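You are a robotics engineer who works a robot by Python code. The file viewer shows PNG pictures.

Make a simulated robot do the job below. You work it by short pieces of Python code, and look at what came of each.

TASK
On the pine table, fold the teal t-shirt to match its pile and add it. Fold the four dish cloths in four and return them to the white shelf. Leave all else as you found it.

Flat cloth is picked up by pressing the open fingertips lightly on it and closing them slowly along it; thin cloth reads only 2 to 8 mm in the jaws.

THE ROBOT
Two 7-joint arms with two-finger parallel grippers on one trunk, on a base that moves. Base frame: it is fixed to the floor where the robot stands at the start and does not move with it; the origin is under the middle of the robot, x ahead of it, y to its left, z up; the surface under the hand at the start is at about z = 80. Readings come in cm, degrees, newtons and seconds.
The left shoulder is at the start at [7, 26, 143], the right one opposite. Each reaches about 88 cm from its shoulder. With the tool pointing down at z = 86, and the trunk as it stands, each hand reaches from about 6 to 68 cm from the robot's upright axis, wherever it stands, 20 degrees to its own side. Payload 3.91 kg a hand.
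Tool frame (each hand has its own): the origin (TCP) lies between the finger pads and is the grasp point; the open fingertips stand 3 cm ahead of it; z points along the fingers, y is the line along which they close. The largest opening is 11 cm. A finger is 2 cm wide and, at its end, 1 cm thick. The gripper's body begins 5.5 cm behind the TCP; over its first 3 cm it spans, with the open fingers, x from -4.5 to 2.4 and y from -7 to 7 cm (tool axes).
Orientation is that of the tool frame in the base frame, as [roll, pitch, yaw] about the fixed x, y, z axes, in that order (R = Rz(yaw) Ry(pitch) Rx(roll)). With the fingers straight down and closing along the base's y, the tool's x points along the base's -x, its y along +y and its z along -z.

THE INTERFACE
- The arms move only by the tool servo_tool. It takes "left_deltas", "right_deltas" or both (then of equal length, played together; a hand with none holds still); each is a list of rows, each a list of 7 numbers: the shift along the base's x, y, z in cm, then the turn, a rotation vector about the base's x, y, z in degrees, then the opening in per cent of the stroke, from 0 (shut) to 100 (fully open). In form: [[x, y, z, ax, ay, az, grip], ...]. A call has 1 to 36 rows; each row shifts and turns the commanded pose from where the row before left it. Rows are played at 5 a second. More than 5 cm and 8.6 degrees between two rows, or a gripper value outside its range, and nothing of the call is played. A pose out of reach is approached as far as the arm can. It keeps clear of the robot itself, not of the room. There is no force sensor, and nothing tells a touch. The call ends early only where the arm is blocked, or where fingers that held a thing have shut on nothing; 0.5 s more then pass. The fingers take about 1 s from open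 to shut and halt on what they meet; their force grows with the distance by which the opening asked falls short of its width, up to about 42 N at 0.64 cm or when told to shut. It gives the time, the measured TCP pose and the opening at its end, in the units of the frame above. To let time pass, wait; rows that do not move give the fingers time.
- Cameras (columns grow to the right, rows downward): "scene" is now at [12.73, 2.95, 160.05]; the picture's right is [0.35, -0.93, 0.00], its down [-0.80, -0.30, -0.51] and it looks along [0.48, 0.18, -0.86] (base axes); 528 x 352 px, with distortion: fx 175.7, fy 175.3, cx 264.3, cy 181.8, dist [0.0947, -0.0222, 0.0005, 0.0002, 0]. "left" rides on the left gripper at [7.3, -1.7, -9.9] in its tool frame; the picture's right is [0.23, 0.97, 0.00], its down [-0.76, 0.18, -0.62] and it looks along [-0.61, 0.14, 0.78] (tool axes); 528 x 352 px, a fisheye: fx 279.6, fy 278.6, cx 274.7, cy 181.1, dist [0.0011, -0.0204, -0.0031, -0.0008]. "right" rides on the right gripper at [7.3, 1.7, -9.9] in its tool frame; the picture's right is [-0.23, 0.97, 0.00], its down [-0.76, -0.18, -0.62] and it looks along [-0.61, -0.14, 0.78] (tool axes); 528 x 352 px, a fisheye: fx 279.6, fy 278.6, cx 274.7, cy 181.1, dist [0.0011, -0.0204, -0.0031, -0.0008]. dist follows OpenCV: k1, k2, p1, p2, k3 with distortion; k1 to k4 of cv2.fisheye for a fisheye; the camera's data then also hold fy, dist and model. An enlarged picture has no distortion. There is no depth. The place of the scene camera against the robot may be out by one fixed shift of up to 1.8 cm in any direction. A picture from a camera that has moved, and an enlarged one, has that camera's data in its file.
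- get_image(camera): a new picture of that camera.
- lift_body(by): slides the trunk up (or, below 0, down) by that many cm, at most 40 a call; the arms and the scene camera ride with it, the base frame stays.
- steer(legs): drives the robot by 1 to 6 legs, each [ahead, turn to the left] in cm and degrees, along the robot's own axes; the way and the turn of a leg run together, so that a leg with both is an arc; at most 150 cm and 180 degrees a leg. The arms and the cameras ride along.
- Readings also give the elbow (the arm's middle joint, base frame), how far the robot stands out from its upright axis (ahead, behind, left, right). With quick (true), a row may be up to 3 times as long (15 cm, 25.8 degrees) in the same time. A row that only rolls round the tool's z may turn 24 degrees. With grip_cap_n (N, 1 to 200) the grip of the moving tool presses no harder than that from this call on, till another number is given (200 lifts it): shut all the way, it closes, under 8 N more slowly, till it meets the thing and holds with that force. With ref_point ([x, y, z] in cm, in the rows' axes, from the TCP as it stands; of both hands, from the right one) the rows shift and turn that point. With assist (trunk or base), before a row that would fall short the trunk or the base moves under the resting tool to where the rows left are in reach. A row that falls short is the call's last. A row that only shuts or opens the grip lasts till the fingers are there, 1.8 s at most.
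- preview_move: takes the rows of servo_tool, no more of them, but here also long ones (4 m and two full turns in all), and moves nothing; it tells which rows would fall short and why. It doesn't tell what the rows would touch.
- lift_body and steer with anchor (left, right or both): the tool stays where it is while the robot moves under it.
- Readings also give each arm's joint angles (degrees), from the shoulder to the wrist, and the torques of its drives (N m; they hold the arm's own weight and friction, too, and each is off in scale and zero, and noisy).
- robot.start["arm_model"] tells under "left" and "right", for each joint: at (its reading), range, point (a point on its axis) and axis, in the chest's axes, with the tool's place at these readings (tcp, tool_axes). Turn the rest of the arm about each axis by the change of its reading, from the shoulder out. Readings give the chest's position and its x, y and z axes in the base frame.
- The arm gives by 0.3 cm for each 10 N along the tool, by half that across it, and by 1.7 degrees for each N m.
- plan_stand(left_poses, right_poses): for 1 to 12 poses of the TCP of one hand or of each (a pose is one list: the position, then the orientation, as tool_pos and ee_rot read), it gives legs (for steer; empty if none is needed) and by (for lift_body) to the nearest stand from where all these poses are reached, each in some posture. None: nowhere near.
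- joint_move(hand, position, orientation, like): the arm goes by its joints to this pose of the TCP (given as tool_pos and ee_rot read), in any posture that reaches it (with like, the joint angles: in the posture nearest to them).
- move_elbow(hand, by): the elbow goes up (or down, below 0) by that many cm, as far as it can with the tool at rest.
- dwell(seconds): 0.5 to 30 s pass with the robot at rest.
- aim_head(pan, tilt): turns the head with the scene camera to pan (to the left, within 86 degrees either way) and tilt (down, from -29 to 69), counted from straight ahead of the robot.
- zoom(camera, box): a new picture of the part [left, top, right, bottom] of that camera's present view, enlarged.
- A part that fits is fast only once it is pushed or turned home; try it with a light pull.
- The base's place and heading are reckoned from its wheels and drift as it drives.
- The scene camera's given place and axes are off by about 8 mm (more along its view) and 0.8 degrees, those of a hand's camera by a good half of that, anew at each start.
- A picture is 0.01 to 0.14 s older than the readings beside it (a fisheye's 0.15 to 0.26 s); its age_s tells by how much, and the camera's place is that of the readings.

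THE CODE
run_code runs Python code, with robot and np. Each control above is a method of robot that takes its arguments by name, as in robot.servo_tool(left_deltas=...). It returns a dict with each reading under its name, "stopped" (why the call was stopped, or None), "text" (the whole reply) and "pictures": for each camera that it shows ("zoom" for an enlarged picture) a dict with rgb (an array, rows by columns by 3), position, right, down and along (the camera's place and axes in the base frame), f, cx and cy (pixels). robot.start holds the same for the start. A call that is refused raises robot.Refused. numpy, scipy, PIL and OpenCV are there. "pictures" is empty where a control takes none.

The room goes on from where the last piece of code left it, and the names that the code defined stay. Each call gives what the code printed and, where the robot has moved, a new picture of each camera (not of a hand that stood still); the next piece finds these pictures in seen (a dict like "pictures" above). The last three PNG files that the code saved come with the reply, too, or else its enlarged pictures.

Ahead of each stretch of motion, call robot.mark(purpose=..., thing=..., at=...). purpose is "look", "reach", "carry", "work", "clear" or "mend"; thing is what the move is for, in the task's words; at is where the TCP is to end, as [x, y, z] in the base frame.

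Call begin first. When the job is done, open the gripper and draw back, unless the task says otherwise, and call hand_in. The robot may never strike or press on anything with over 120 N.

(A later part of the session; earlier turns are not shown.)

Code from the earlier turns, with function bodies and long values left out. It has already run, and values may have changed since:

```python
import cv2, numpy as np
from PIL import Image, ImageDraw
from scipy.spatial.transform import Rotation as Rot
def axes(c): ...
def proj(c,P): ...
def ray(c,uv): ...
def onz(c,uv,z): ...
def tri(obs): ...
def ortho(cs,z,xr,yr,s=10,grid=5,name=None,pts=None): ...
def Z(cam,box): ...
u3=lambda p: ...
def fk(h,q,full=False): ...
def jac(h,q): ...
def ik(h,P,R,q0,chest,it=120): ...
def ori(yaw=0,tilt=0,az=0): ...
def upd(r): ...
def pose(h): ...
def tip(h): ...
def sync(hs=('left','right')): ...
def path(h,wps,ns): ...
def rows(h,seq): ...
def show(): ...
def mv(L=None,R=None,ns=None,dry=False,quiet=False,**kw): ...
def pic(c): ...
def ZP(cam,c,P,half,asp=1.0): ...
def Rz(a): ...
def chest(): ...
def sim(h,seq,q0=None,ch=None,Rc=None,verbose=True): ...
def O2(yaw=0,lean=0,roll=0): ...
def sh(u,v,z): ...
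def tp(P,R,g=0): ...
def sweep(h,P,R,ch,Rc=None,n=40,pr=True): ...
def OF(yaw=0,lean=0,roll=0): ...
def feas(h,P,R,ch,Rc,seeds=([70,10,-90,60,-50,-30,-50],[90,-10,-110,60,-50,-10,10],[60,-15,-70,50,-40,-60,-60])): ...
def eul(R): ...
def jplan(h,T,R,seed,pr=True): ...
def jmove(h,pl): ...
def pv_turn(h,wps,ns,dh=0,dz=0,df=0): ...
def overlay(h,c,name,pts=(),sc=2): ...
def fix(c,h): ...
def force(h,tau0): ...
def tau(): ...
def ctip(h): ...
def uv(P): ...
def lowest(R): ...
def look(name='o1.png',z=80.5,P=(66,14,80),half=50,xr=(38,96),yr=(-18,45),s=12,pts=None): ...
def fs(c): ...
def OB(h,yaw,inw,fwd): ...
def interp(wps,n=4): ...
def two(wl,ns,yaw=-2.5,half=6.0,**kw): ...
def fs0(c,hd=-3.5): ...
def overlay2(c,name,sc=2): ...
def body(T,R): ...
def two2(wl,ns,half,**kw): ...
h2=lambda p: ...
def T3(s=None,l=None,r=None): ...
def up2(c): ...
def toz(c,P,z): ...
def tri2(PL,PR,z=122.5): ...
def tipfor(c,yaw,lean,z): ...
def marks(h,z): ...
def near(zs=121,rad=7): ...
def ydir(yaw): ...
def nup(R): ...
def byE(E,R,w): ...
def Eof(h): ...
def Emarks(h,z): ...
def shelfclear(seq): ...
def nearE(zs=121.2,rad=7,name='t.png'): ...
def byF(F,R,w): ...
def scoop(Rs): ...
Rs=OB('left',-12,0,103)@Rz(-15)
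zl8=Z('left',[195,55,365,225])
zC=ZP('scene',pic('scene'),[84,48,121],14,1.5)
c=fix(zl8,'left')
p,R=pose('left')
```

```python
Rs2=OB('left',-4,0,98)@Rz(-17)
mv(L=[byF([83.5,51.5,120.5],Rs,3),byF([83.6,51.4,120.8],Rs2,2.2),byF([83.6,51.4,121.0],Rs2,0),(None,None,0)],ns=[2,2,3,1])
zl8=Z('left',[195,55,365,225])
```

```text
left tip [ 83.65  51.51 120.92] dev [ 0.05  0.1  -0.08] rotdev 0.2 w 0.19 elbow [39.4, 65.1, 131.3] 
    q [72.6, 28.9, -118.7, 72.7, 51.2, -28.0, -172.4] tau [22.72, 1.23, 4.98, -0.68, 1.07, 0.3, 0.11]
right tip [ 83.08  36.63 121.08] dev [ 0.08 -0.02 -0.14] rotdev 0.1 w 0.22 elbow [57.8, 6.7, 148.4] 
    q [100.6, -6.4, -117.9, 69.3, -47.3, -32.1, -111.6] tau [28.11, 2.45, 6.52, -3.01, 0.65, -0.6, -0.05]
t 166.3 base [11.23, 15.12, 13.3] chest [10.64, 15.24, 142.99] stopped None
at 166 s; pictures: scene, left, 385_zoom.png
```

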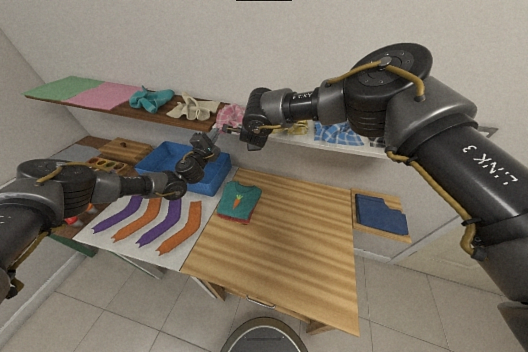

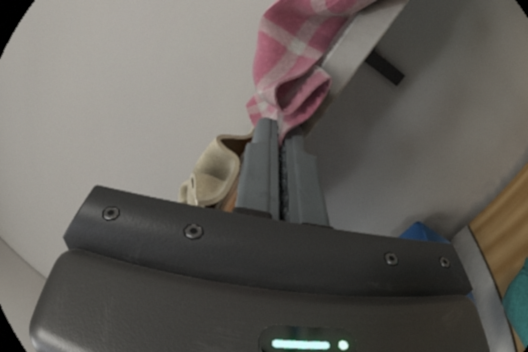

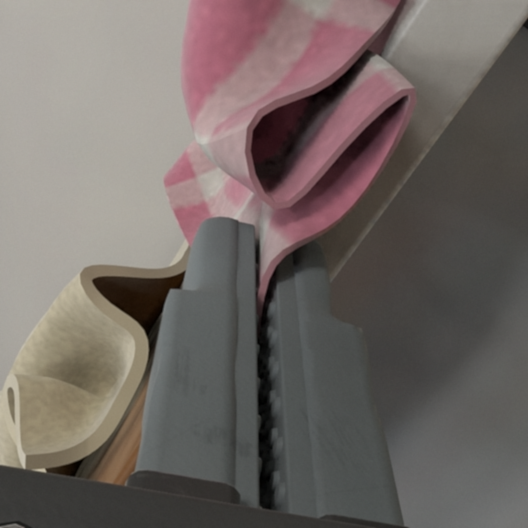

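```python
robot.mark(purpose='carry',thing='pink dish cloth',at=[57,37,124])
Lw=[([80,51.5,126],OB('left',-2,18,78),None),([70,47,129],OB('left',3,18,58),None),([58,37,123],OB('left',3,18,32),None)]
Rw=[([79.5,35.5,126],OB('right',12,8,55),None),([70,28,129],OB('right',5,14,50),None),([59,15,123],OB('right',3,18,32),None)]
mv(L=Lw,R=Rw,ns=[6,6,7])
zz=ZP('scene',pic('scene'),[60,26,110],60,1.5)
```

```text
left tip [ 58.06  36.95 122.89] dev [ 0.05 -0.06 -0.11] rotdev 0.3 w 0.19 elbow [37.4, 64.9, 158.9] 
    q [120.6, 29.2, -124.3, 130.2, -37.9, -20.3, -102.2] tau [18.55, -0.72, 4.54, -2.61, 0.52, -0.19, 0.12]
right tip [ 59.09  15.01 122.83] dev [ 0.09  0.02 -0.16] rotdev 0.3 w 0.22 elbow [58.0, -10.4, 158.5] 
    q [116.9, 19.3, -111.8, 141.9, -68.4, -29.3, -54.5] tau [19.91, 0.18, 6.19, -1.86, -0.08, -0.47, 0.04]
t 171.4 base [11.23, 15.12, 13.3] chest [10.67, 15.28, 142.94] stopped None
at 172 s; pictures: scene, right, left, 390_zoom.png
```

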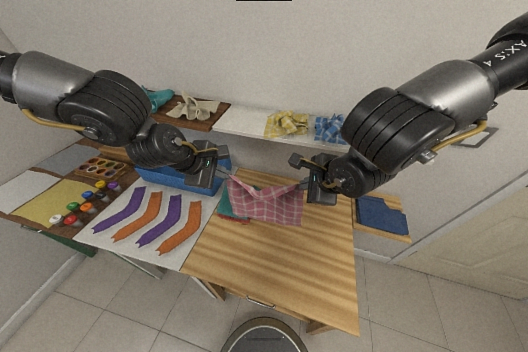

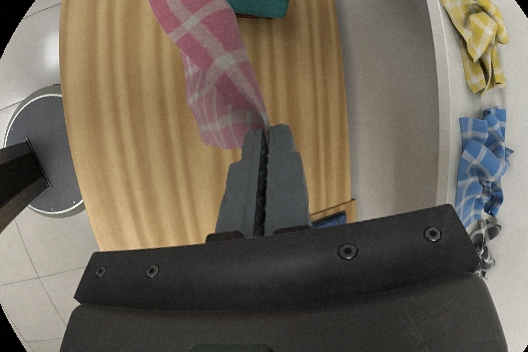

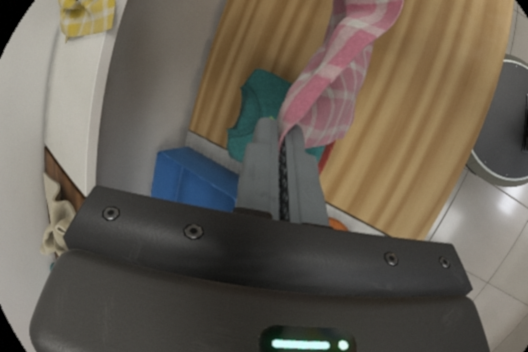

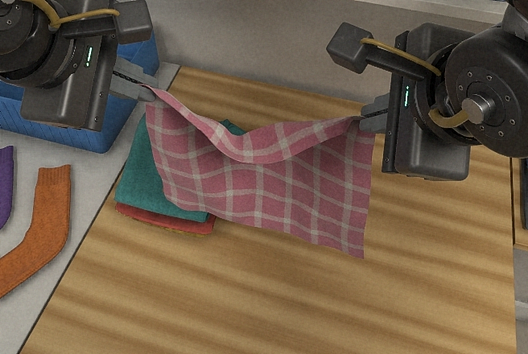

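```python
zR=fix(Z('right',[140,0,290,170]),'right'); zL=fix(Z('left',[265,0,415,170]),'left'); zS=fs(ZP('scene',pic('scene'),[59,26,110],32,1.5))
Image.fromarray(up2(zS)).save('o1.png'); Image.fromarray(np.hstack([zL['rgb'],zR['rgb']])).save('o2.png')
print(zL['rgb'].shape,zR['rgb'].shape)
```

```text
(528, 528, 3) (528, 528, 3)
at 175 s; pictures: o1.png, o2.png
```

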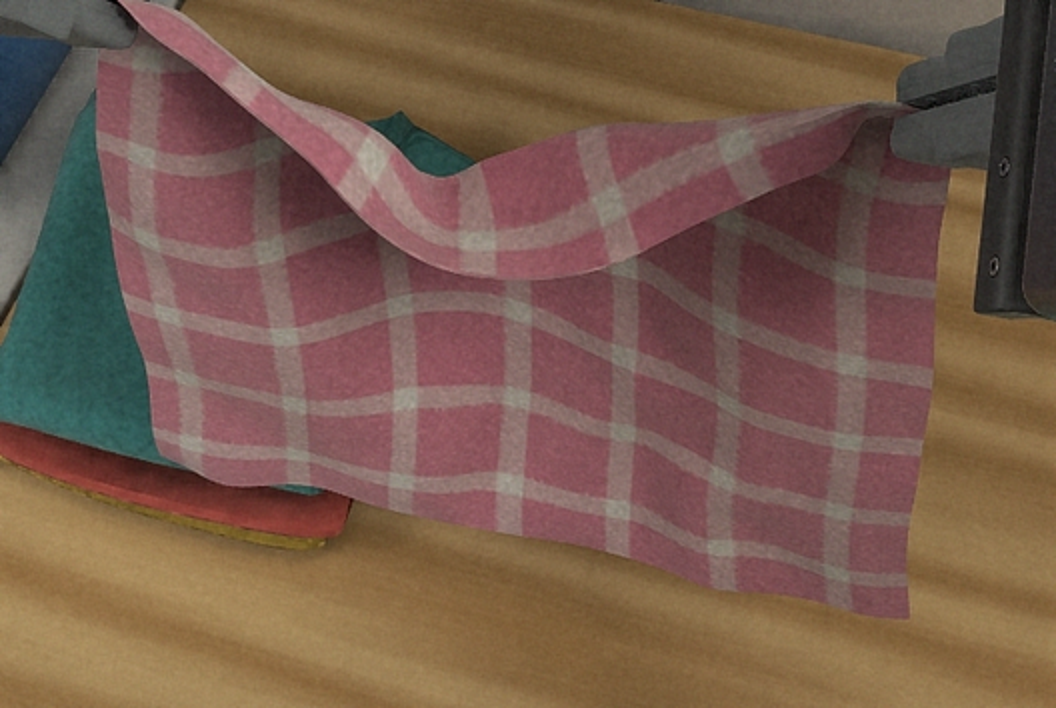

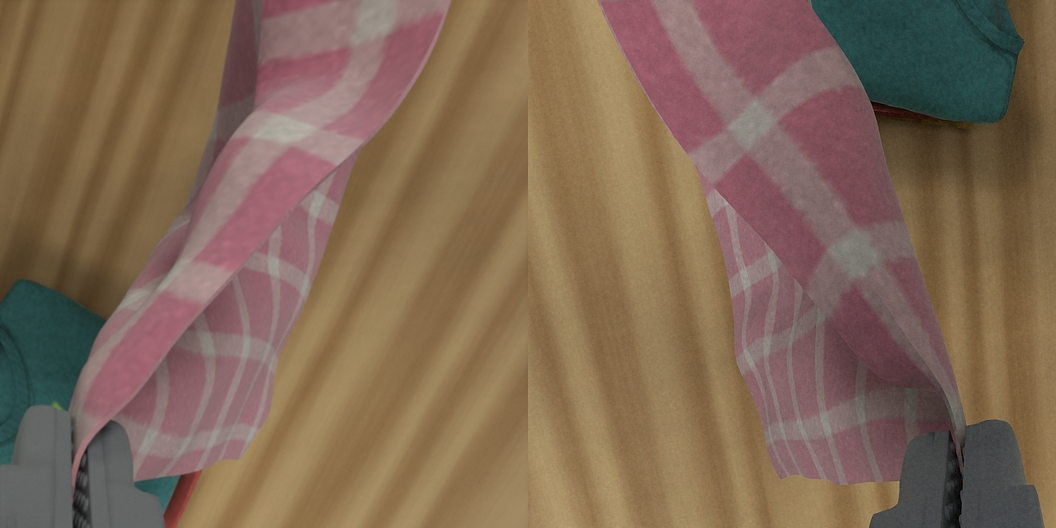

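```python
BRc=tri([(zS,h2((910,618))),(zR,(778-528,478))]); BLc=tri([(zS,h2((157,452))),(zL,(240,459))])
print(BRc,BLc,np.linalg.norm(BRc[0]-BLc[0]))
a=tri([(zS,h2((737,147))),(zR,(852-528,255))]); b=tri([(zS,h2((610,205))),(zR,(752-528,122))]); print(a,b,np.linalg.norm(a[0]-b[0]))
a=tri([(zS,h2((372,160))),(zL,(275,130))]); b=tri([(zS,h2((478,243))),(zL,(378,18))]); print(a,b,np.linalg.norm(a[0]-b[0]))
```

```text
(array([58.7 , 11.86, 97.91]), [0.03, 0.03]) (array([58.76, 39.42, 98.28]), [0.12, 0.12]) 27.571169200208733
(array([ 57.54,  19.75, 122.36]), [0.08, 0.08]) (array([ 56.77,  22.82, 120.04]), [0.06, 0.06]) 3.929261401490875
(array([ 56.65,  29.37, 120.25]), [0.04, 0.04]) (array([ 55.88,  26.37, 118.36]), [0.16, 0.16]) 3.6279623264089738
at 175 s; pictures: none, as the robot has not moved
```

```python
robot.mark(purpose='carry',thing='pink dish cloth',at=[49,29,110])
YW=5
def cp(u,z,v=0,org=(52,16)): return np.array([org[0],org[1],0])+Rz(YW)@np.array([u,v,z],float)
two2([(cp(2,115,4),YW,18,16,None),(cp(-1.5,107),YW,18,2,None)],[5,6],12.5)
zS=fs(ZP('scene',pic('scene'),[51,16,95],45,1.5)); Image.fromarray(up2(zS)).save('o1.png')
```

```text
left tip [ 49.52  28.37 106.84] dev [ 0.1   0.04 -0.16] rotdev 0.2 w 0.19 elbow [46.3, 56.3, 148.7] 
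    q [101.8, 12.6, -126.4, 119.3, -37.0, -7.9, -89.3] tau [19.97, 1.01, 4.91, 0.14, 0.37, 0.13, 0.12]
right tip [ 51.65   3.42 106.84] dev [ 0.05  0.01 -0.16] rotdev 0.1 w 0.21 elbow [56.8, -26.5, 145.0] 
    q [97.8, 45.4, -124.4, 136.0, -46.5, -18.3, -92.4] tau [19.3, -0.91, 6.13, 0.32, 0.59, -0.09, 0.03]
t 178.5 base [11.23, 15.12, 13.3] chest [10.66, 15.27, 142.84] stopped None
at 179 s; pictures: scene, right, left, o1.png
```

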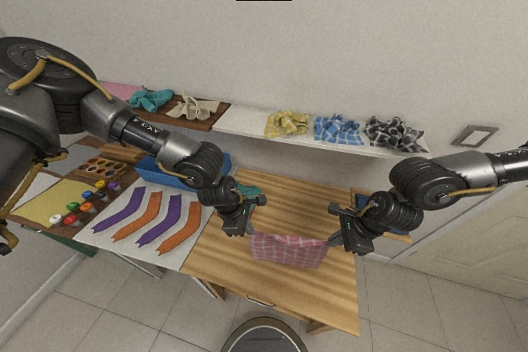

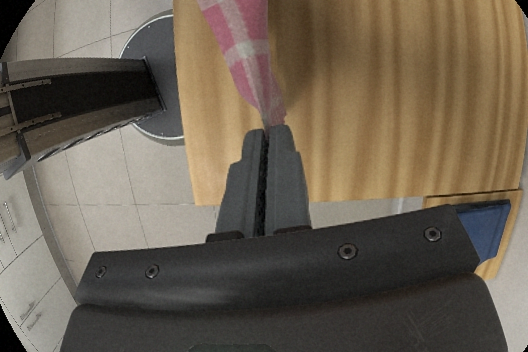

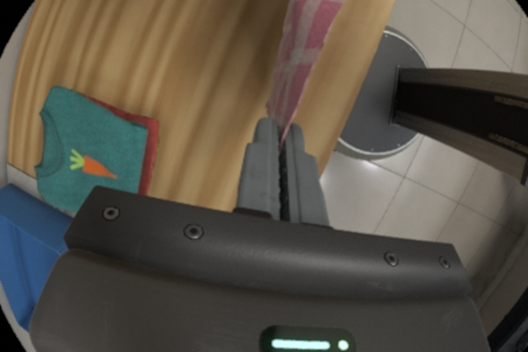

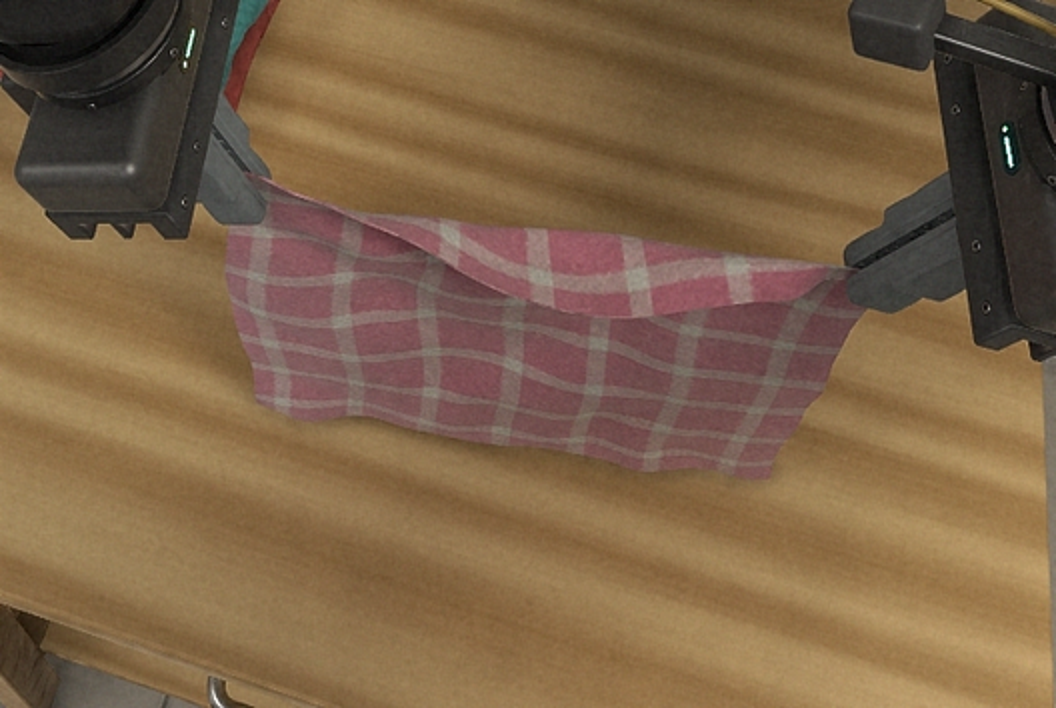

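```python
robot.mark(purpose='work',thing='pink dish cloth',at=[65,31,95])
two2([(cp(1.5,105),YW,18,-2,None),(cp(6,101),YW,18,-5,None),(cp(14.5,92.3),YW,18,-5,None)],[3,4,7],13.1)
def table(name='o1.png',z=80.2,xr=(40,76),yr=(-6,38),P=(58,16,82),half=46,s=22,pts=None,raw=None):
    c=pic('scene'); zz=fs(ZP('scene',c,P,half,1.5)); ortho([fs(c),zz],z,xr,yr,s=s,grid=2,name=name,pts=pts)
    if raw: Image.fromarray(up2(zz)).save(raw)
    return zz
zS=table(raw='o2.png')
```

```text
left tip [65.37 30.3  92.08] dev [ 0.08 -0.03 -0.21] rotdev 0.4 w 0.19 elbow [47.9, 47.5, 133.6] 
    q [78.5, -0.9, -127.4, 53.4, -40.2, 25.4, -121.7] tau [25.6, 0.9, 3.26, -2.29, -0.06, 0.2, 0.18]
right tip [67.67  4.24 92.05] dev [ 0.07  0.05 -0.24] rotdev 0.4 w 0.21 elbow [59.3, -18.4, 135.9] 
    q [80.8, 32.0, -125.5, 80.8, -36.2, 11.4, -119.5] tau [25.42, 3.54, 5.54, -0.98, 0.07, -0.14, 0.02]
t 181.8 base [11.23, 15.12, 13.3] chest [10.73, 15.23, 142.97] stopped None
at 182 s; pictures: scene, right, left, o1.png, o2.png
```

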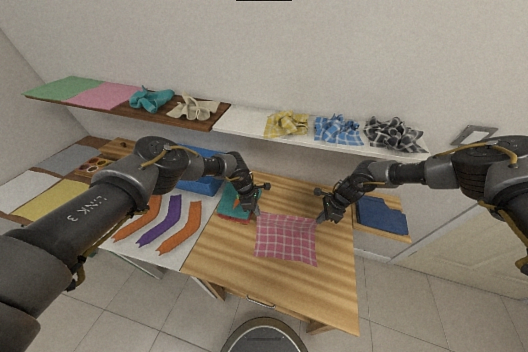

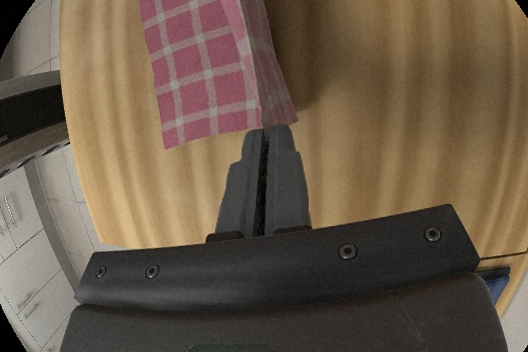

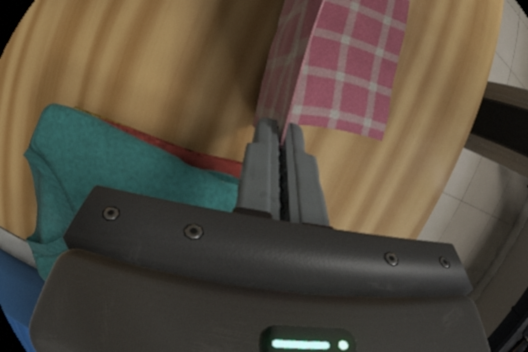

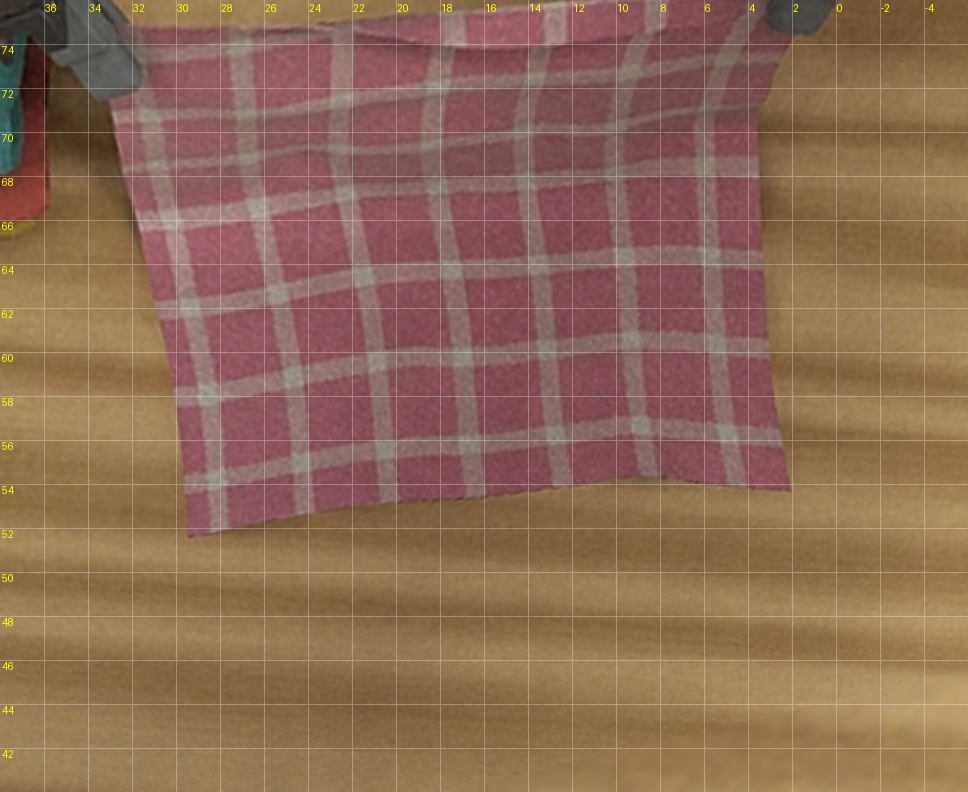

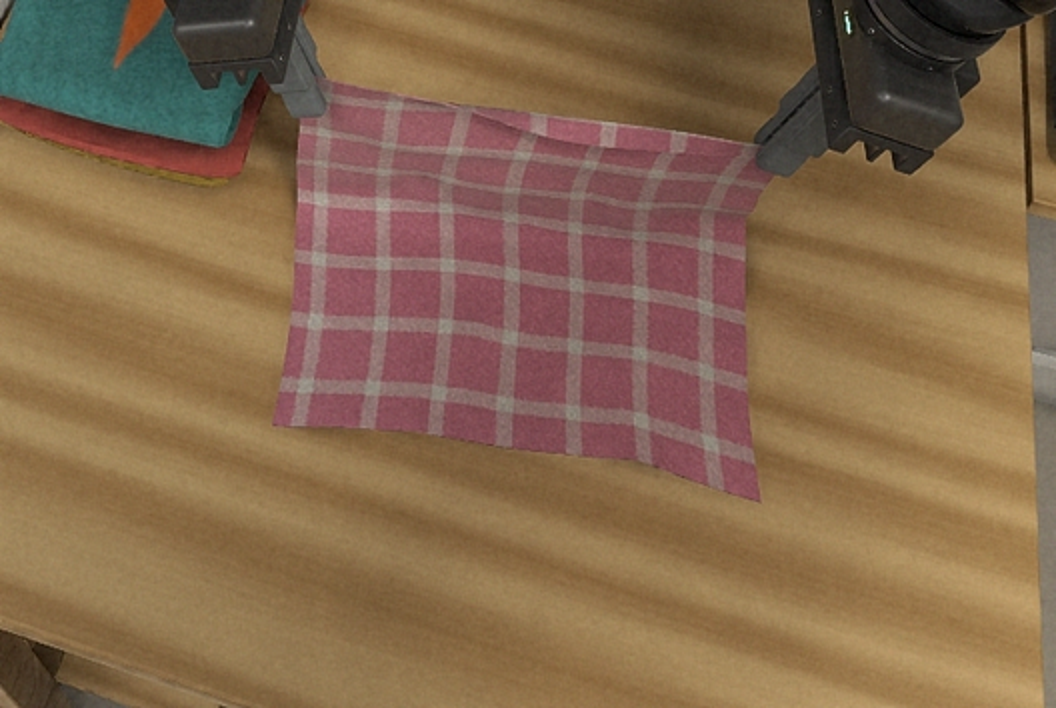

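```python
cl=onz(fix(seen['left'],'left'),[[385,137]],80.3)[0]; cr=onz(fix(seen['right'],'right'),[[165,148]],80.3)[0]; print(cl,cr)
cl=(cl+np.array([51.6,29.4,80.3]))/2; cr=(cr+np.array([53.8,2.1,80.3]))/2
org=((cl+cr)/2)[:2]; YW=np.degrees(np.arctan2(cr[0]-cl[0],cl[1]-cr[1])); print(org,YW)
robot.mark(purpose='work',thing='pink dish cloth',at=[52,30,84])
two2([(cp(9,90.6,0,org),YW,18,14,None),(cp(5,86.5,0,org),YW,18,32,None),(cp(2.5,82.1,0,org),YW,18,45,None)],[4,4,4],13.1)
zS=table(raw='o2.png',z=80.5,half=36)
```

```text
[51.1  28.95 80.3 ] [53.48  2.22 80.3 ]
[52.5  15.67] 4.84660334977234
Traceback (most recent call last):
  File "code87", line 6, in <module>
    two2([(cp(9,90.6,0,org),YW,18,14,None),(cp(5,86.5,0,org),YW,18,32,None),(cp(2.5,82.1,0,org),YW,18,45,None)],[4,4,4],13.1)
    ~~~~^^^^^^^^^^^^^^^^^^^^^^^^^^^^^^^^^^^^^^^^^^^^^^^^^^^^^^^^^^^^^^^^^^^^^^^^^^^^^^^^^^^^^^^^^^^^^^^^^^^^^^^^^^^^^^^^^^^^^
  File "code53", line 8, in two2
    return mv(L=[(np.array(c,float)+o(y),OB('left',y,i,f),g) for c,y,i,f,g in wl],R=[(np.array(c,float)-o(y),OB('right',y,i,f),g) for c,y,i,f,g in wl],ns=ns,**kw)
  File "code10", line 39, in mv
    if 'fall short' in pv and 'would fall short' in pv and not kw.pop('force',False): raise RuntimeError(pv)
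                                                                                      ^^^^^^^^^^^^^^^^^^^^^^
RuntimeError: right hand would fall short: row 12 (row 12: joint 3, 7 at its end (1 is at the shoulder); short by 1.1 cm and 3.0 degrees; another posture of the arm reaches the last pose; with assist the robot looks for a place from which the rows are in reach)
at 182 s; pictures: scene
```

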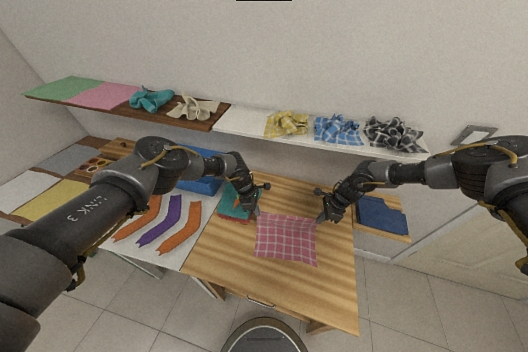

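```python
for f,i in((40,18),(36,18),(40,10),(45,5),(32,18)):
    print(f,i); two2([(cp(9,90.6,0,org),YW,18,14,None),(cp(5,86.5,0,org),YW,(18+i)/2,f*.7,None),(cp(2.5,82.1,0,org),YW,i,f,None),(cp(2.0,82.6,0,org),YW,i,f,2),(cp(-2,83,0,org),YW,i,f-10,2)],[4,4,4,2,3],13.1,dry=True)
```

```text
40 18
rows 17 max step 1.7 cm 4.8 deg every row is in reach
36 18
rows 17 max step 1.7 cm 4.8 deg every row is in reach
40 10
rows 17 max step 1.7 cm 4.8 deg every row is in reach
45 5
rows 17 max step 1.8 cm 4.8 deg right hand would fall short: row 12, 14 (row 12: joint 3, 7 at its end (1 is at the shoulder); short by 0.3 cm and 1.0 degrees; another posture of the arm reaches the last pose; with assist the robot looks for a place from which the rows are in reach)
32 18
rows 17 max step 1.7 cm 4.8 deg every row is in reach
at 182 s; pictures: scene
```

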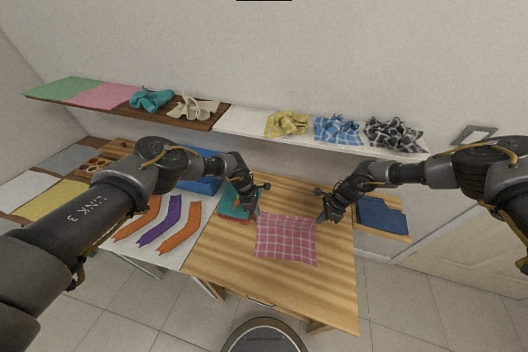

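```python
two2([(cp(9,90.6,0,org),YW,18,14,None),(cp(5,86.5,0,org),YW,16,29,None),(cp(2.5,82.0,0,org),YW,14,40,None)],[4,4,4],13.1)
zS=table(raw='o2.png',z=80.5,half=36)
```

```text
left tip [53.97 28.94 81.9 ] dev [ 0.09  0.   -0.1 ] rotdev 0.1 w 0.19 elbow [40.1, 54.1, 120.9] 
    q [57.9, 10.7, -139.6, 88.6, 15.9, -52.9, -151.4] tau [17.21, 0.71, 3.97, 1.32, 0.54, -0.37, 0.18]
right tip [56.16  2.86 81.83] dev [ 0.06  0.04 -0.17] rotdev 0.2 w 0.22 elbow [50.4, -22.0, 119.9] 
    q [49.3, 33.7, -139.5, 98.3, 44.4, -53.5, -172.2] tau [14.57, 5.44, 2.16, 1.29, 1.12, -0.19, 0.07]
t 185.3 base [11.23, 15.12, 13.3] chest [10.68, 15.25, 142.9] stopped None
at 185 s; pictures: scene, right, left, o1.png, o2.png
```

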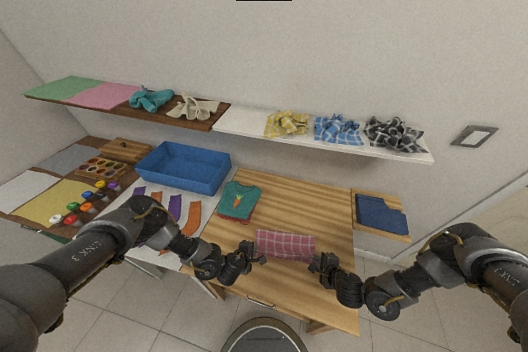

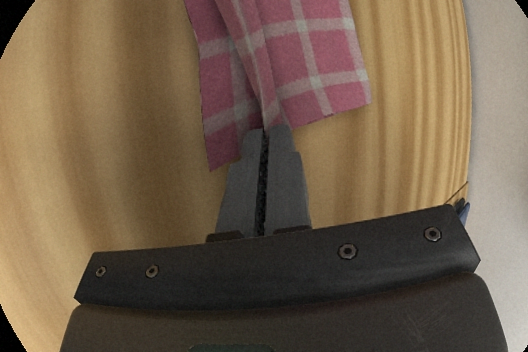

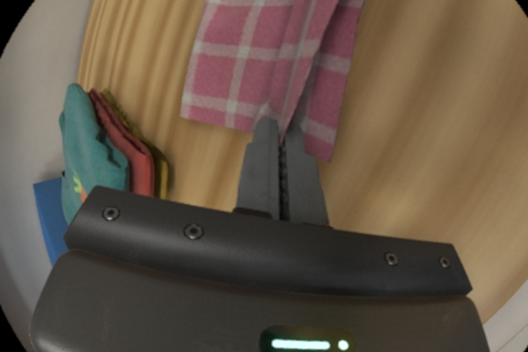

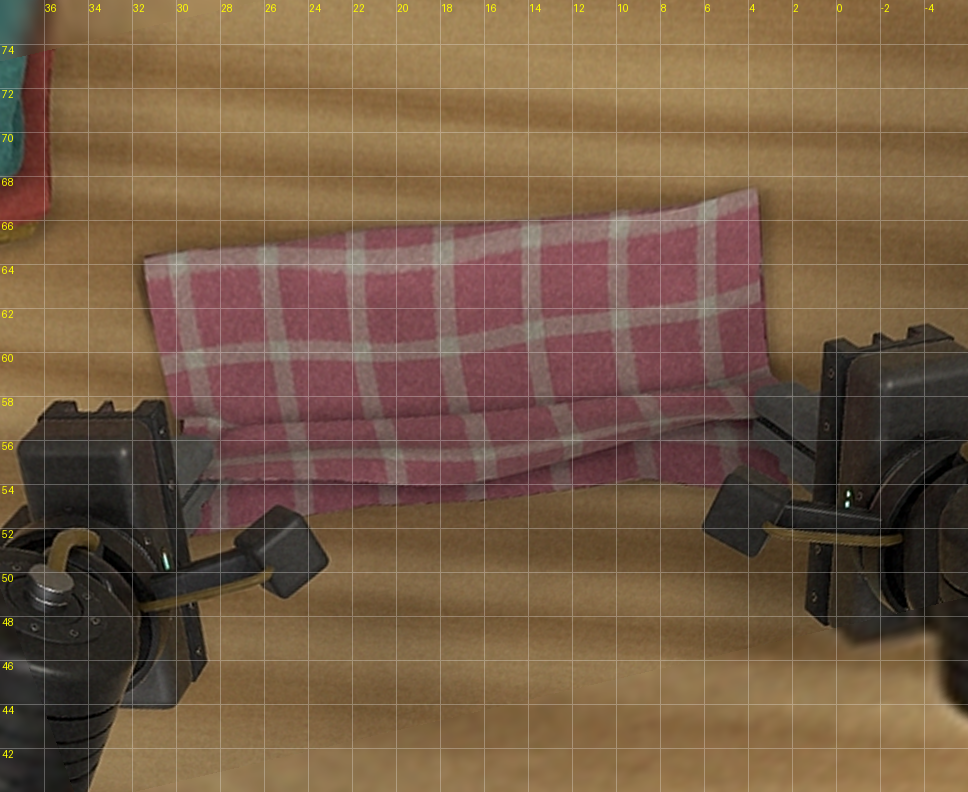

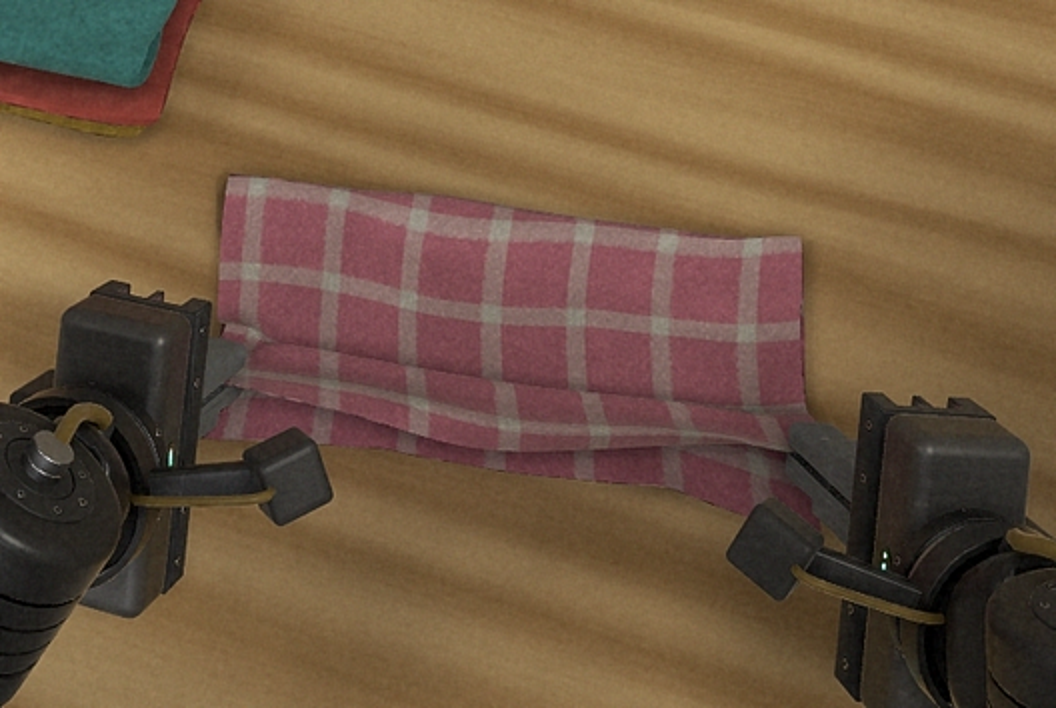

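```python
two2([(cp(1.7,81.7,0,org),YW,14,39,None)],[2],13.1,quiet=True)
robot.mark(purpose='clear',thing='pink dish cloth',at=[48,32,90])
two2([(cp(2.0,82.1,0,org),YW,14,38,1.6)],[3],13.1,quiet=True)
o=lambda k:Rz(YW)@np.array([0,k,0])
mv(L=[(cp(-1,82.6,0,org)+o(15),OB('left',YW,14,32),2),(cp(-1,89,0,org)+o(19),OB('left',YW,16,10),3)],R=[(cp(-1,82.6,0,org)+o(-15),OB('right',YW,14,30),2),(cp(1,89,0,org)+o(-19),OB('right',YW,10,10),3)],ns=[3,4])
zS=table(raw='o2.png',z=80.4,half=36)
```

```text
left tip [49.96 34.6  88.88] dev [ 0.05  0.06 -0.12] rotdev 0.4 w 3.09 elbow [40.4, 62.5, 129.0] 
    q [69.3, 24.5, -118.4, 102.3, -36.0, -27.2, -124.2] tau [19.56, 0.75, 4.67, 1.23, 0.41, 0.12, 0.21]
right tip [55.08 -3.26 88.82] dev [-0.03 -0.07 -0.18] rotdev 0.4 w 3.07 elbow [53.4, -28.7, 131.3] 
    q [68.1, 48.3, -121.3, 112.9, -32.9, -34.8, -124.1] tau [17.92, 3.43, 4.94, 1.49, 0.41, -0.12, 0.03]
t 189.5 base [11.23, 15.12, 13.3] chest [10.64, 15.21, 142.97] stopped None
at 190 s; pictures: scene, right, left, o1.png, o2.png
```

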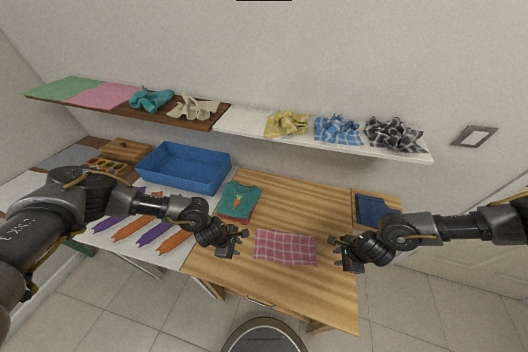

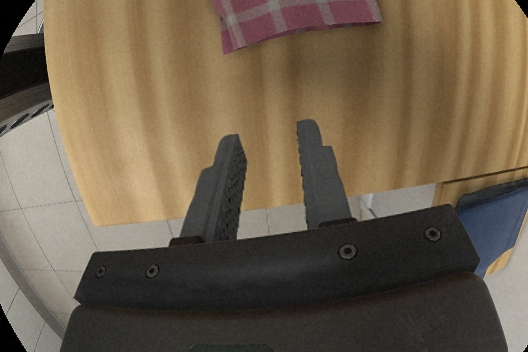

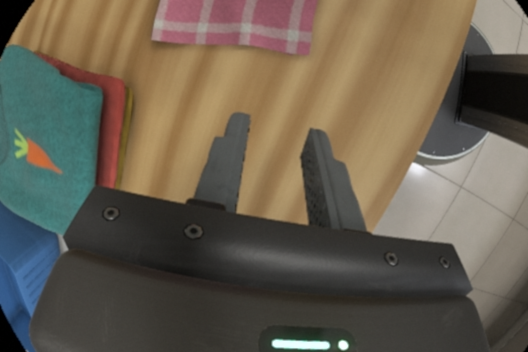

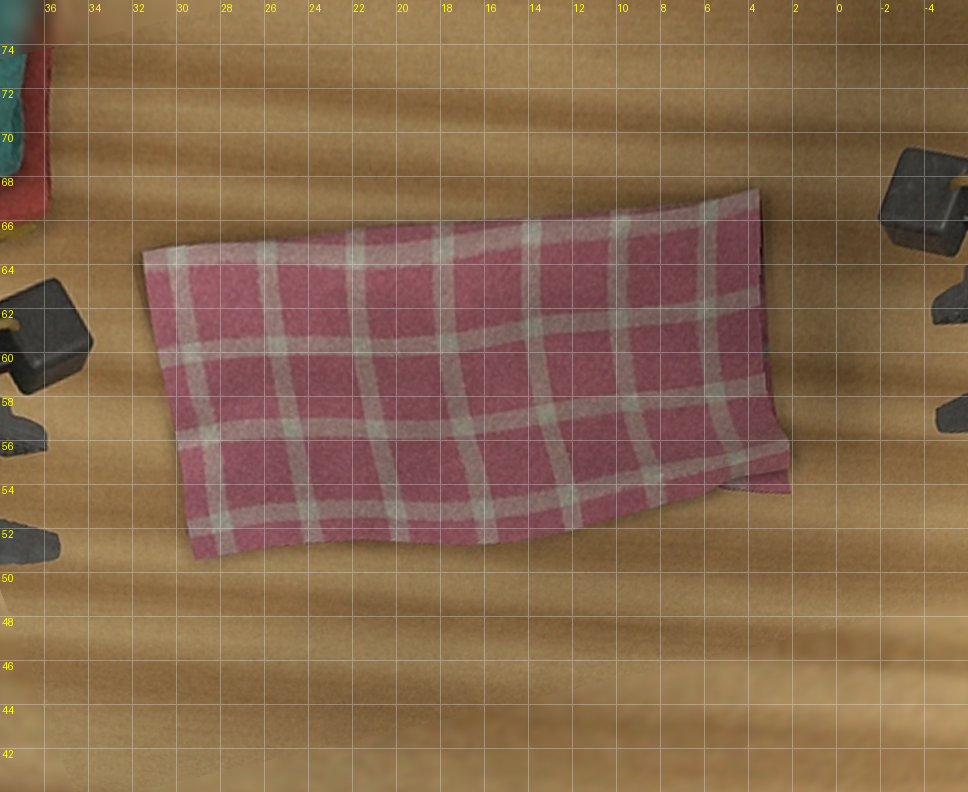

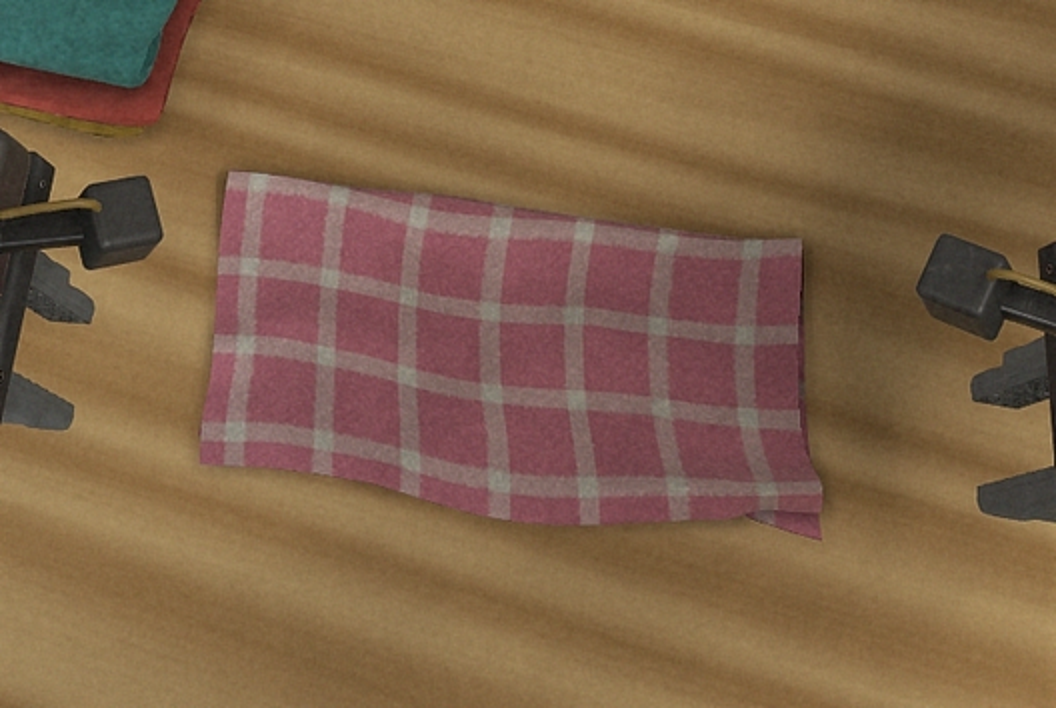

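```python
def Rx(a): return Rot.from_euler('x',a,degrees=True).as_matrix()
def OS(yaw,roll,skew=0):
    """side grip: fingers toward the strip's +y by roll from upright; skew turns them in the cloth's plane"""
    return Rz(yaw)@Rx(roll-90)@Rz(skew)@OF(0,0,90)
print(OS(0,55)[:,2],OS(0,70,-20)[:,2],OS(0,-45,-20)[:,2],OS(0,0,-20)[:,2])
for hd,cz in((18,131),(18,135),(13,131),(-15,131)):
    ch=[10.66,15.3,cz]; print(hd,cz)
    w=[(tip('right'),pose('right')[1]),([60,6,80.3],OS(0,0)),([56.5,-11.6,80.3],OS(0,0)),([56.5,-17,82],OS(-3,50)),([56.5,-13,80],OS(-3,70)),([55.8,-26,84],OS(-3,65)),([56.3,-16,91],OS(-3,0)),([57,-4,82],OS(-3,-42)),([57,-8,90],OS(-3,0)),([56.5,-17,82],OS(-3,60,20)),([56.5,-13,80],OS(-3,70,20)),([60,-10,100],OS(-25,65,20)),([70,10,125],OS(-70,70,20))]
    if hd>0: w+=[([95.5,42,131],OS(-93,80,22)),([88.2,42.3,122.3],OS(-93,55,22))]
    o=sim('right',interp(w),ch=ch,Rc=Rz(hd))
    for q,e,el,wr in o[3::4]: print('  ',q.round(0),'%.1f'%e,el.round(0),wr.round(0))
```

```text
[ 0.    0.82 -0.57] [ 0.34  0.88 -0.32] [ 0.34 -0.66 -0.66] [ 0.34 -0.   -0.94]
18 131
   [  75.   33. -112.  102.  -62.  -19.   -5.] 0.0 [ 61. -15. 121.] [ 60.   6. 102.]
   [  73.   60. -117.  113.  -53.  -23.  -24.] 0.0 [ 54. -31. 123.] [ 56. -12. 102.]
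   [  53.   79. -117.   90.    2.   36.  -53.] 0.0 [ 43. -40. 124.] [ 56. -34.  96.]
   [  29.   66. -105.   70.   35.   55.  -35.] 0.0 [ 43. -37. 115.] [ 55. -34.  88.]
   [ 19.  74. -95.  60.  41.  70. -28.] 0.0 [ 40. -40. 118.] [ 55. -46.  93.]
   [  86.   73. -111.  126.  -70.  -15.  -19.] 0.0 [ 49. -37. 129.] [ 56. -16. 113.]
   [  79.    8. -137.   91.  -82.    0.   18.] 0.0 [ 61.   1. 122.] [58. 11. 98.]
   [  97.   55. -131.  126.  -59.  -16.   -4.] 0.0 [ 57. -28. 132.] [ 57.  -8. 112.]
   [  57.   66. -125.   67.   -2.   68.  -54.] 0.0 [ 49. -35. 120.] [ 63. -35.  92.]
   [  42.   60. -110.   58.    6.   76.  -51.] 0.0 [ 48. -33. 114.] [ 63. -33.  87.]
   [  63.   90. -103.  107.   -7.   43.  -33.] 0.0 [ 39. -43. 129.] [ 59. -30. 109.]
   [ 110.   65. -100.  142.  -38.  -43.   44.] 0.0 [ 53. -33. 137.] [ 54.  -4. 132.]
   [ 102.   -4. -105.   45.  -28.  -39.   38.] 0.0 [ 59.   9. 138.] [ 75.  35. 135.]
   [ 98.  -3. -88.  51. -53. -36.  51.] 0.0 [ 59.   9. 137.] [ 71.  35. 134.]
18 135
   [  68.   32. -109.   95.  -60.  -21.  -11.] 0.0 [ 60. -15. 121.] [ 60.   6. 102.]
   [  65.   58. -114.  107.  -49.  -24.  -29.] 0.0 [ 54. -30. 124.] [ 56. -12. 102.]
   [  43.   74. -111.   83.    6.   38.  -52.] 0.0 [ 44. -39. 125.] [ 56. -34.  96.]
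   [ 21.  60. -94.  60.  31.  61. -38.] 0.0 [ 42. -35. 115.] [ 55. -34.  88.]
   [ 13.  68. -84.  50.  33.  74. -33.] 0.0 [ 40. -38. 118.] [ 55. -46.  93.]
   [  80.   71. -113.  121.  -63.  -19.  -23.] 0.0 [ 50. -36. 131.] [ 56. -16. 113.]
   [  73.    8. -136.   83.  -82.   -3.   13.] 0.0 [ 60.   1. 122.] [58. 11. 98.]
   [  89.   54. -129.  121.  -55.  -19.   -8.] 0.0 [ 57. -27. 133.] [ 57.  -8. 112.]
   [  47.   61. -118.   57.    1.   72.  -53.] 0.0 [ 49. -33. 120.] [ 63. -35.  92.]
   [  35.   53. -104.   44.    5.   82.  -53.] 0.0 [ 47. -30. 114.] [ 63. -33.  87.]
   [ 51.  86. -98. 102.  -2.  43. -35.] 0.0 [ 41. -42. 131.] [ 59. -30. 109.]
   [ 85.  66. -80. 142. -36. -47.  33.] 0.0 [ 53. -34. 134.] [ 54.  -4. 132.]
   [ 93.  -1. -92.  48. -17. -46.  18.] 0.0 [ 60.   8. 137.] [ 75.  35. 135.]
   [ 85.  -1. -68.  54. -47. -52.  30.] 0.0 [ 60.   8. 133.] [ 71.  35. 134.]
13 131
   [  74.   27. -110.   96.  -64.  -17.   -9.] 0.0 [ 59. -15. 120.] [ 60.   6. 102.]
   [  73.   53. -114.  110.  -57.  -22.  -25.] 0.0 [ 53. -31. 123.] [ 56. -12. 102.]
   [  54.   75. -111.   88.   -8.   36.  -55.] 0.0 [ 41. -41. 123.] [ 56. -34.  96.]
   [  34.   63. -100.   71.   17.   57.  -45.] 0.0 [ 41. -38. 114.] [ 55. -34.  88.]
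   [  35.   73. -101.   63.   17.   70.  -44.] 0.0 [ 39. -41. 119.] [ 55. -46.  93.]
   [  90.   64. -116.  122.  -68.  -13.  -18.] 0.0 [ 49. -36. 130.] [ 56. -16. 113.]
   [  80.    2. -138.   86.  -82.    2.   13.] 0.0 [ 59.   1. 122.] [58. 11. 98.]
   [  97.   47. -130.  122.  -57.  -13.   -4.] 0.0 [ 56. -28. 132.] [ 57.  -8. 112.]
   [  61.   60. -125.   64.  -10.   69.  -57.] 0.0 [ 48. -35. 119.] [ 63. -35.  92.]
   [  48.   54. -113.   55.   -4.   77.  -56.] 0.0 [ 47. -33. 114.] [ 63. -33.  87.]
   [  65.   83. -101.  105.  -12.   42.  -33.] 0.0 [ 38. -43. 127.] [ 59. -30. 109.]
   [ 98.  58. -86. 138. -42. -42.  42.] 0.0 [ 52. -33. 134.] [ 54.  -4. 132.]
   [ 97. -13. -95.  31. -21. -35.  22.] 0.0 [ 56.  11. 135.] [ 75.  35. 135.]
   [ 94. -11. -77.  41. -48. -39.  35.] 0.0 [ 56.  10. 134.] [ 71.  35. 134.]
-15 131
   [  70.  -10. -102.   56.  -72.  -12.  -39.] 0.0 [ 46. -11. 118.] [ 60.   6. 102.]
   [  71.   16. -101.   79.  -70.  -15.  -43.] 0.0 [ 42. -28. 118.] [ 56. -12. 102.]
   [ 61.  34. -92.  58. -51.  39. -77.] 0.0 [ 34. -37. 115.] [ 56. -34.  96.]
   [  56.   21. -101.   32.  -42.   71.  -81.] 0.0 [ 36. -30. 110.] [ 55. -34.  88.]
   [  63.   27. -118.   24.  -35.   87.  -77.] 0.0 [ 36. -34. 114.] [ 55. -46.  93.]
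   [ 81.  25. -96.  92. -80.  -9. -35.] 0.0 [ 41. -33. 125.] [ 56. -16. 113.]
   [  77.  -21. -135.   61.  -82.   -3.  -15.] 5.0 [ 47.  -5. 121.] [ 56.   6. 100.]
   [  90.   11. -116.   92.  -64.   -1.  -21.] 0.0 [ 46. -26. 130.] [ 57.  -8. 112.]
   [  59.   11. -134.   10.   -0.   98.  -41.] 0.2 [ 39. -25. 110.] [ 63. -35.  92.]
   [  53.    8. -127.    6.   -0.  102.  -44.] 2.2 [ 38. -22. 107.] [ 61. -32.  89.]
   [  74.    2. -138.    9.  -82.  113.  -98.] 5.6 [ 45. -20. 118.] [ 65. -32. 106.]
   [ 107.  -15. -142.    4.  -82.  113.  -40.] 26.0 [ 48.  -9. 139.] [ 72. -16. 143.]
at 190 s; pictures: none, as the robot has not moved
```

```python
robot.mark(purpose='reach',thing='pink dish cloth',at=[60,7,83.3])
upd(robot.lift_body(by=-12,anchor='both')); sync()
mv(R=[([58.5,4,86],OS(25,0),1.5),([60.3,7.3,82],OS(3,0),0),([60.3,7.3,80.05],OS(3,0),0)],ns=[8,4,3],quiet=True); print(tip('right'))
robot.mark(purpose='work',thing='pink dish cloth',at=[56.5,-11,83.3])
mv(R=[([58.2,-2,80.05],OS(0,0),0),([56.8,-10.9,80.05],OS(-3,0),0)],ns=[6,6])
zS=table(z=80.4,half=40,xr=(40,72),yr=(-20,24),P=(56,0,80),raw='o2.png')
```

```text
Traceback (most recent call last):
  File "code92", line 4, in <module>
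    mv(R=[([58.5,4,86],OS(25,0),1.5),([60.3,7.3,82],OS(3,0),0),([60.3,7.3,80.05],OS(3,0),0)],ns=[8,4,3],quiet=True); print(tip('right'))
    ~~^^^^^^^^^^^^^^^^^^^^^^^^^^^^^^^^^^^^^^^^^^^^^^^^^^^^^^^^^^^^^^^^^^^^^^^^^^^^^^^^^^^^^^^^^^^^^^^^^^^^^^^^^^^^^
  File "code10", line 40, in mv
    r=upd(robot.servo_tool(**a,**kw))
          ~~~~~~~~~~~~~~~~^^^^^^^^^^
Refused: row 1 steps farther than a row can; nothing moved
at 192 s; pictures: scene
```

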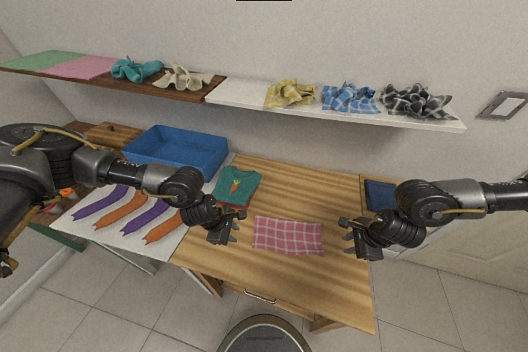

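```python
_mv=mv
def mv(L=None,R=None,ns=None,**kw):
    ns=list(ns)
    for it in range(30):
        bad=set()
        for h,w in(('left',L),('right',R)):
            if w is None: continue
            a=np.array(rows(h,path(h,w,ns))); seg=np.repeat(np.arange(len(ns)),ns)
            bad|=set(seg[(np.linalg.norm(a[:,:3],axis=1)>4.7)|(np.linalg.norm(a[:,3:6],axis=1)>8.3)])
        if not bad: break
        for b in bad: ns[b]+=1
    return _mv(L=L,R=R,ns=ns,**kw)
robot.mark(purpose='reach',thing='pink dish cloth',at=[60,7,83.3])
mv(R=[([58.5,4,86],OS(25,0),1.5),([60.3,7.3,82],OS(3,0),0),([60.3,7.3,80.05],OS(3,0),0)],ns=[8,4,3],quiet=True); print(tip('right'))
robot.mark(purpose='work',thing='pink dish cloth',at=[56.5,-11,83.3])
mv(R=[([58.2,-2,80.05],OS(0,0),0),([56.8,-10.9,80.05],OS(-3,0),0)],ns=[6,6])
zS=table(z=80.4,half=40,xr=(40,72),yr=(-20,24),P=(56,0,80),raw='o2.png')
```

```text
[60.28  7.34 80.21]
left tip [49.96 34.58 88.84] dev [-0.06  0.05 -0.08] rotdev 0.0 w 3.09 elbow [42.1, 64.0, 125.8] 
    q [83.7, 26.4, -114.4, 118.7, -49.6, -24.4, -106.3] tau [20.09, 0.68, 5.43, 1.45, 0.32, -0.03, 0.2]
right tip [ 56.81 -10.73  80.2 ] dev [0.01 0.16 0.15] rotdev 0.2 w 0.0 elbow [53.6, -30.1, 123.1] 
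    q [75.5, 51.6, -118.0, 109.5, -54.4, -20.7, -20.4] tau [15.91, 4.14, 4.35, 0.27, -0.31, -0.23, 0.0]
t 198.3 base [11.23, 15.12, 13.3] chest [10.63, 15.31, 130.92] stopped None
at 198 s; pictures: scene, right, o1.png, o2.png
```

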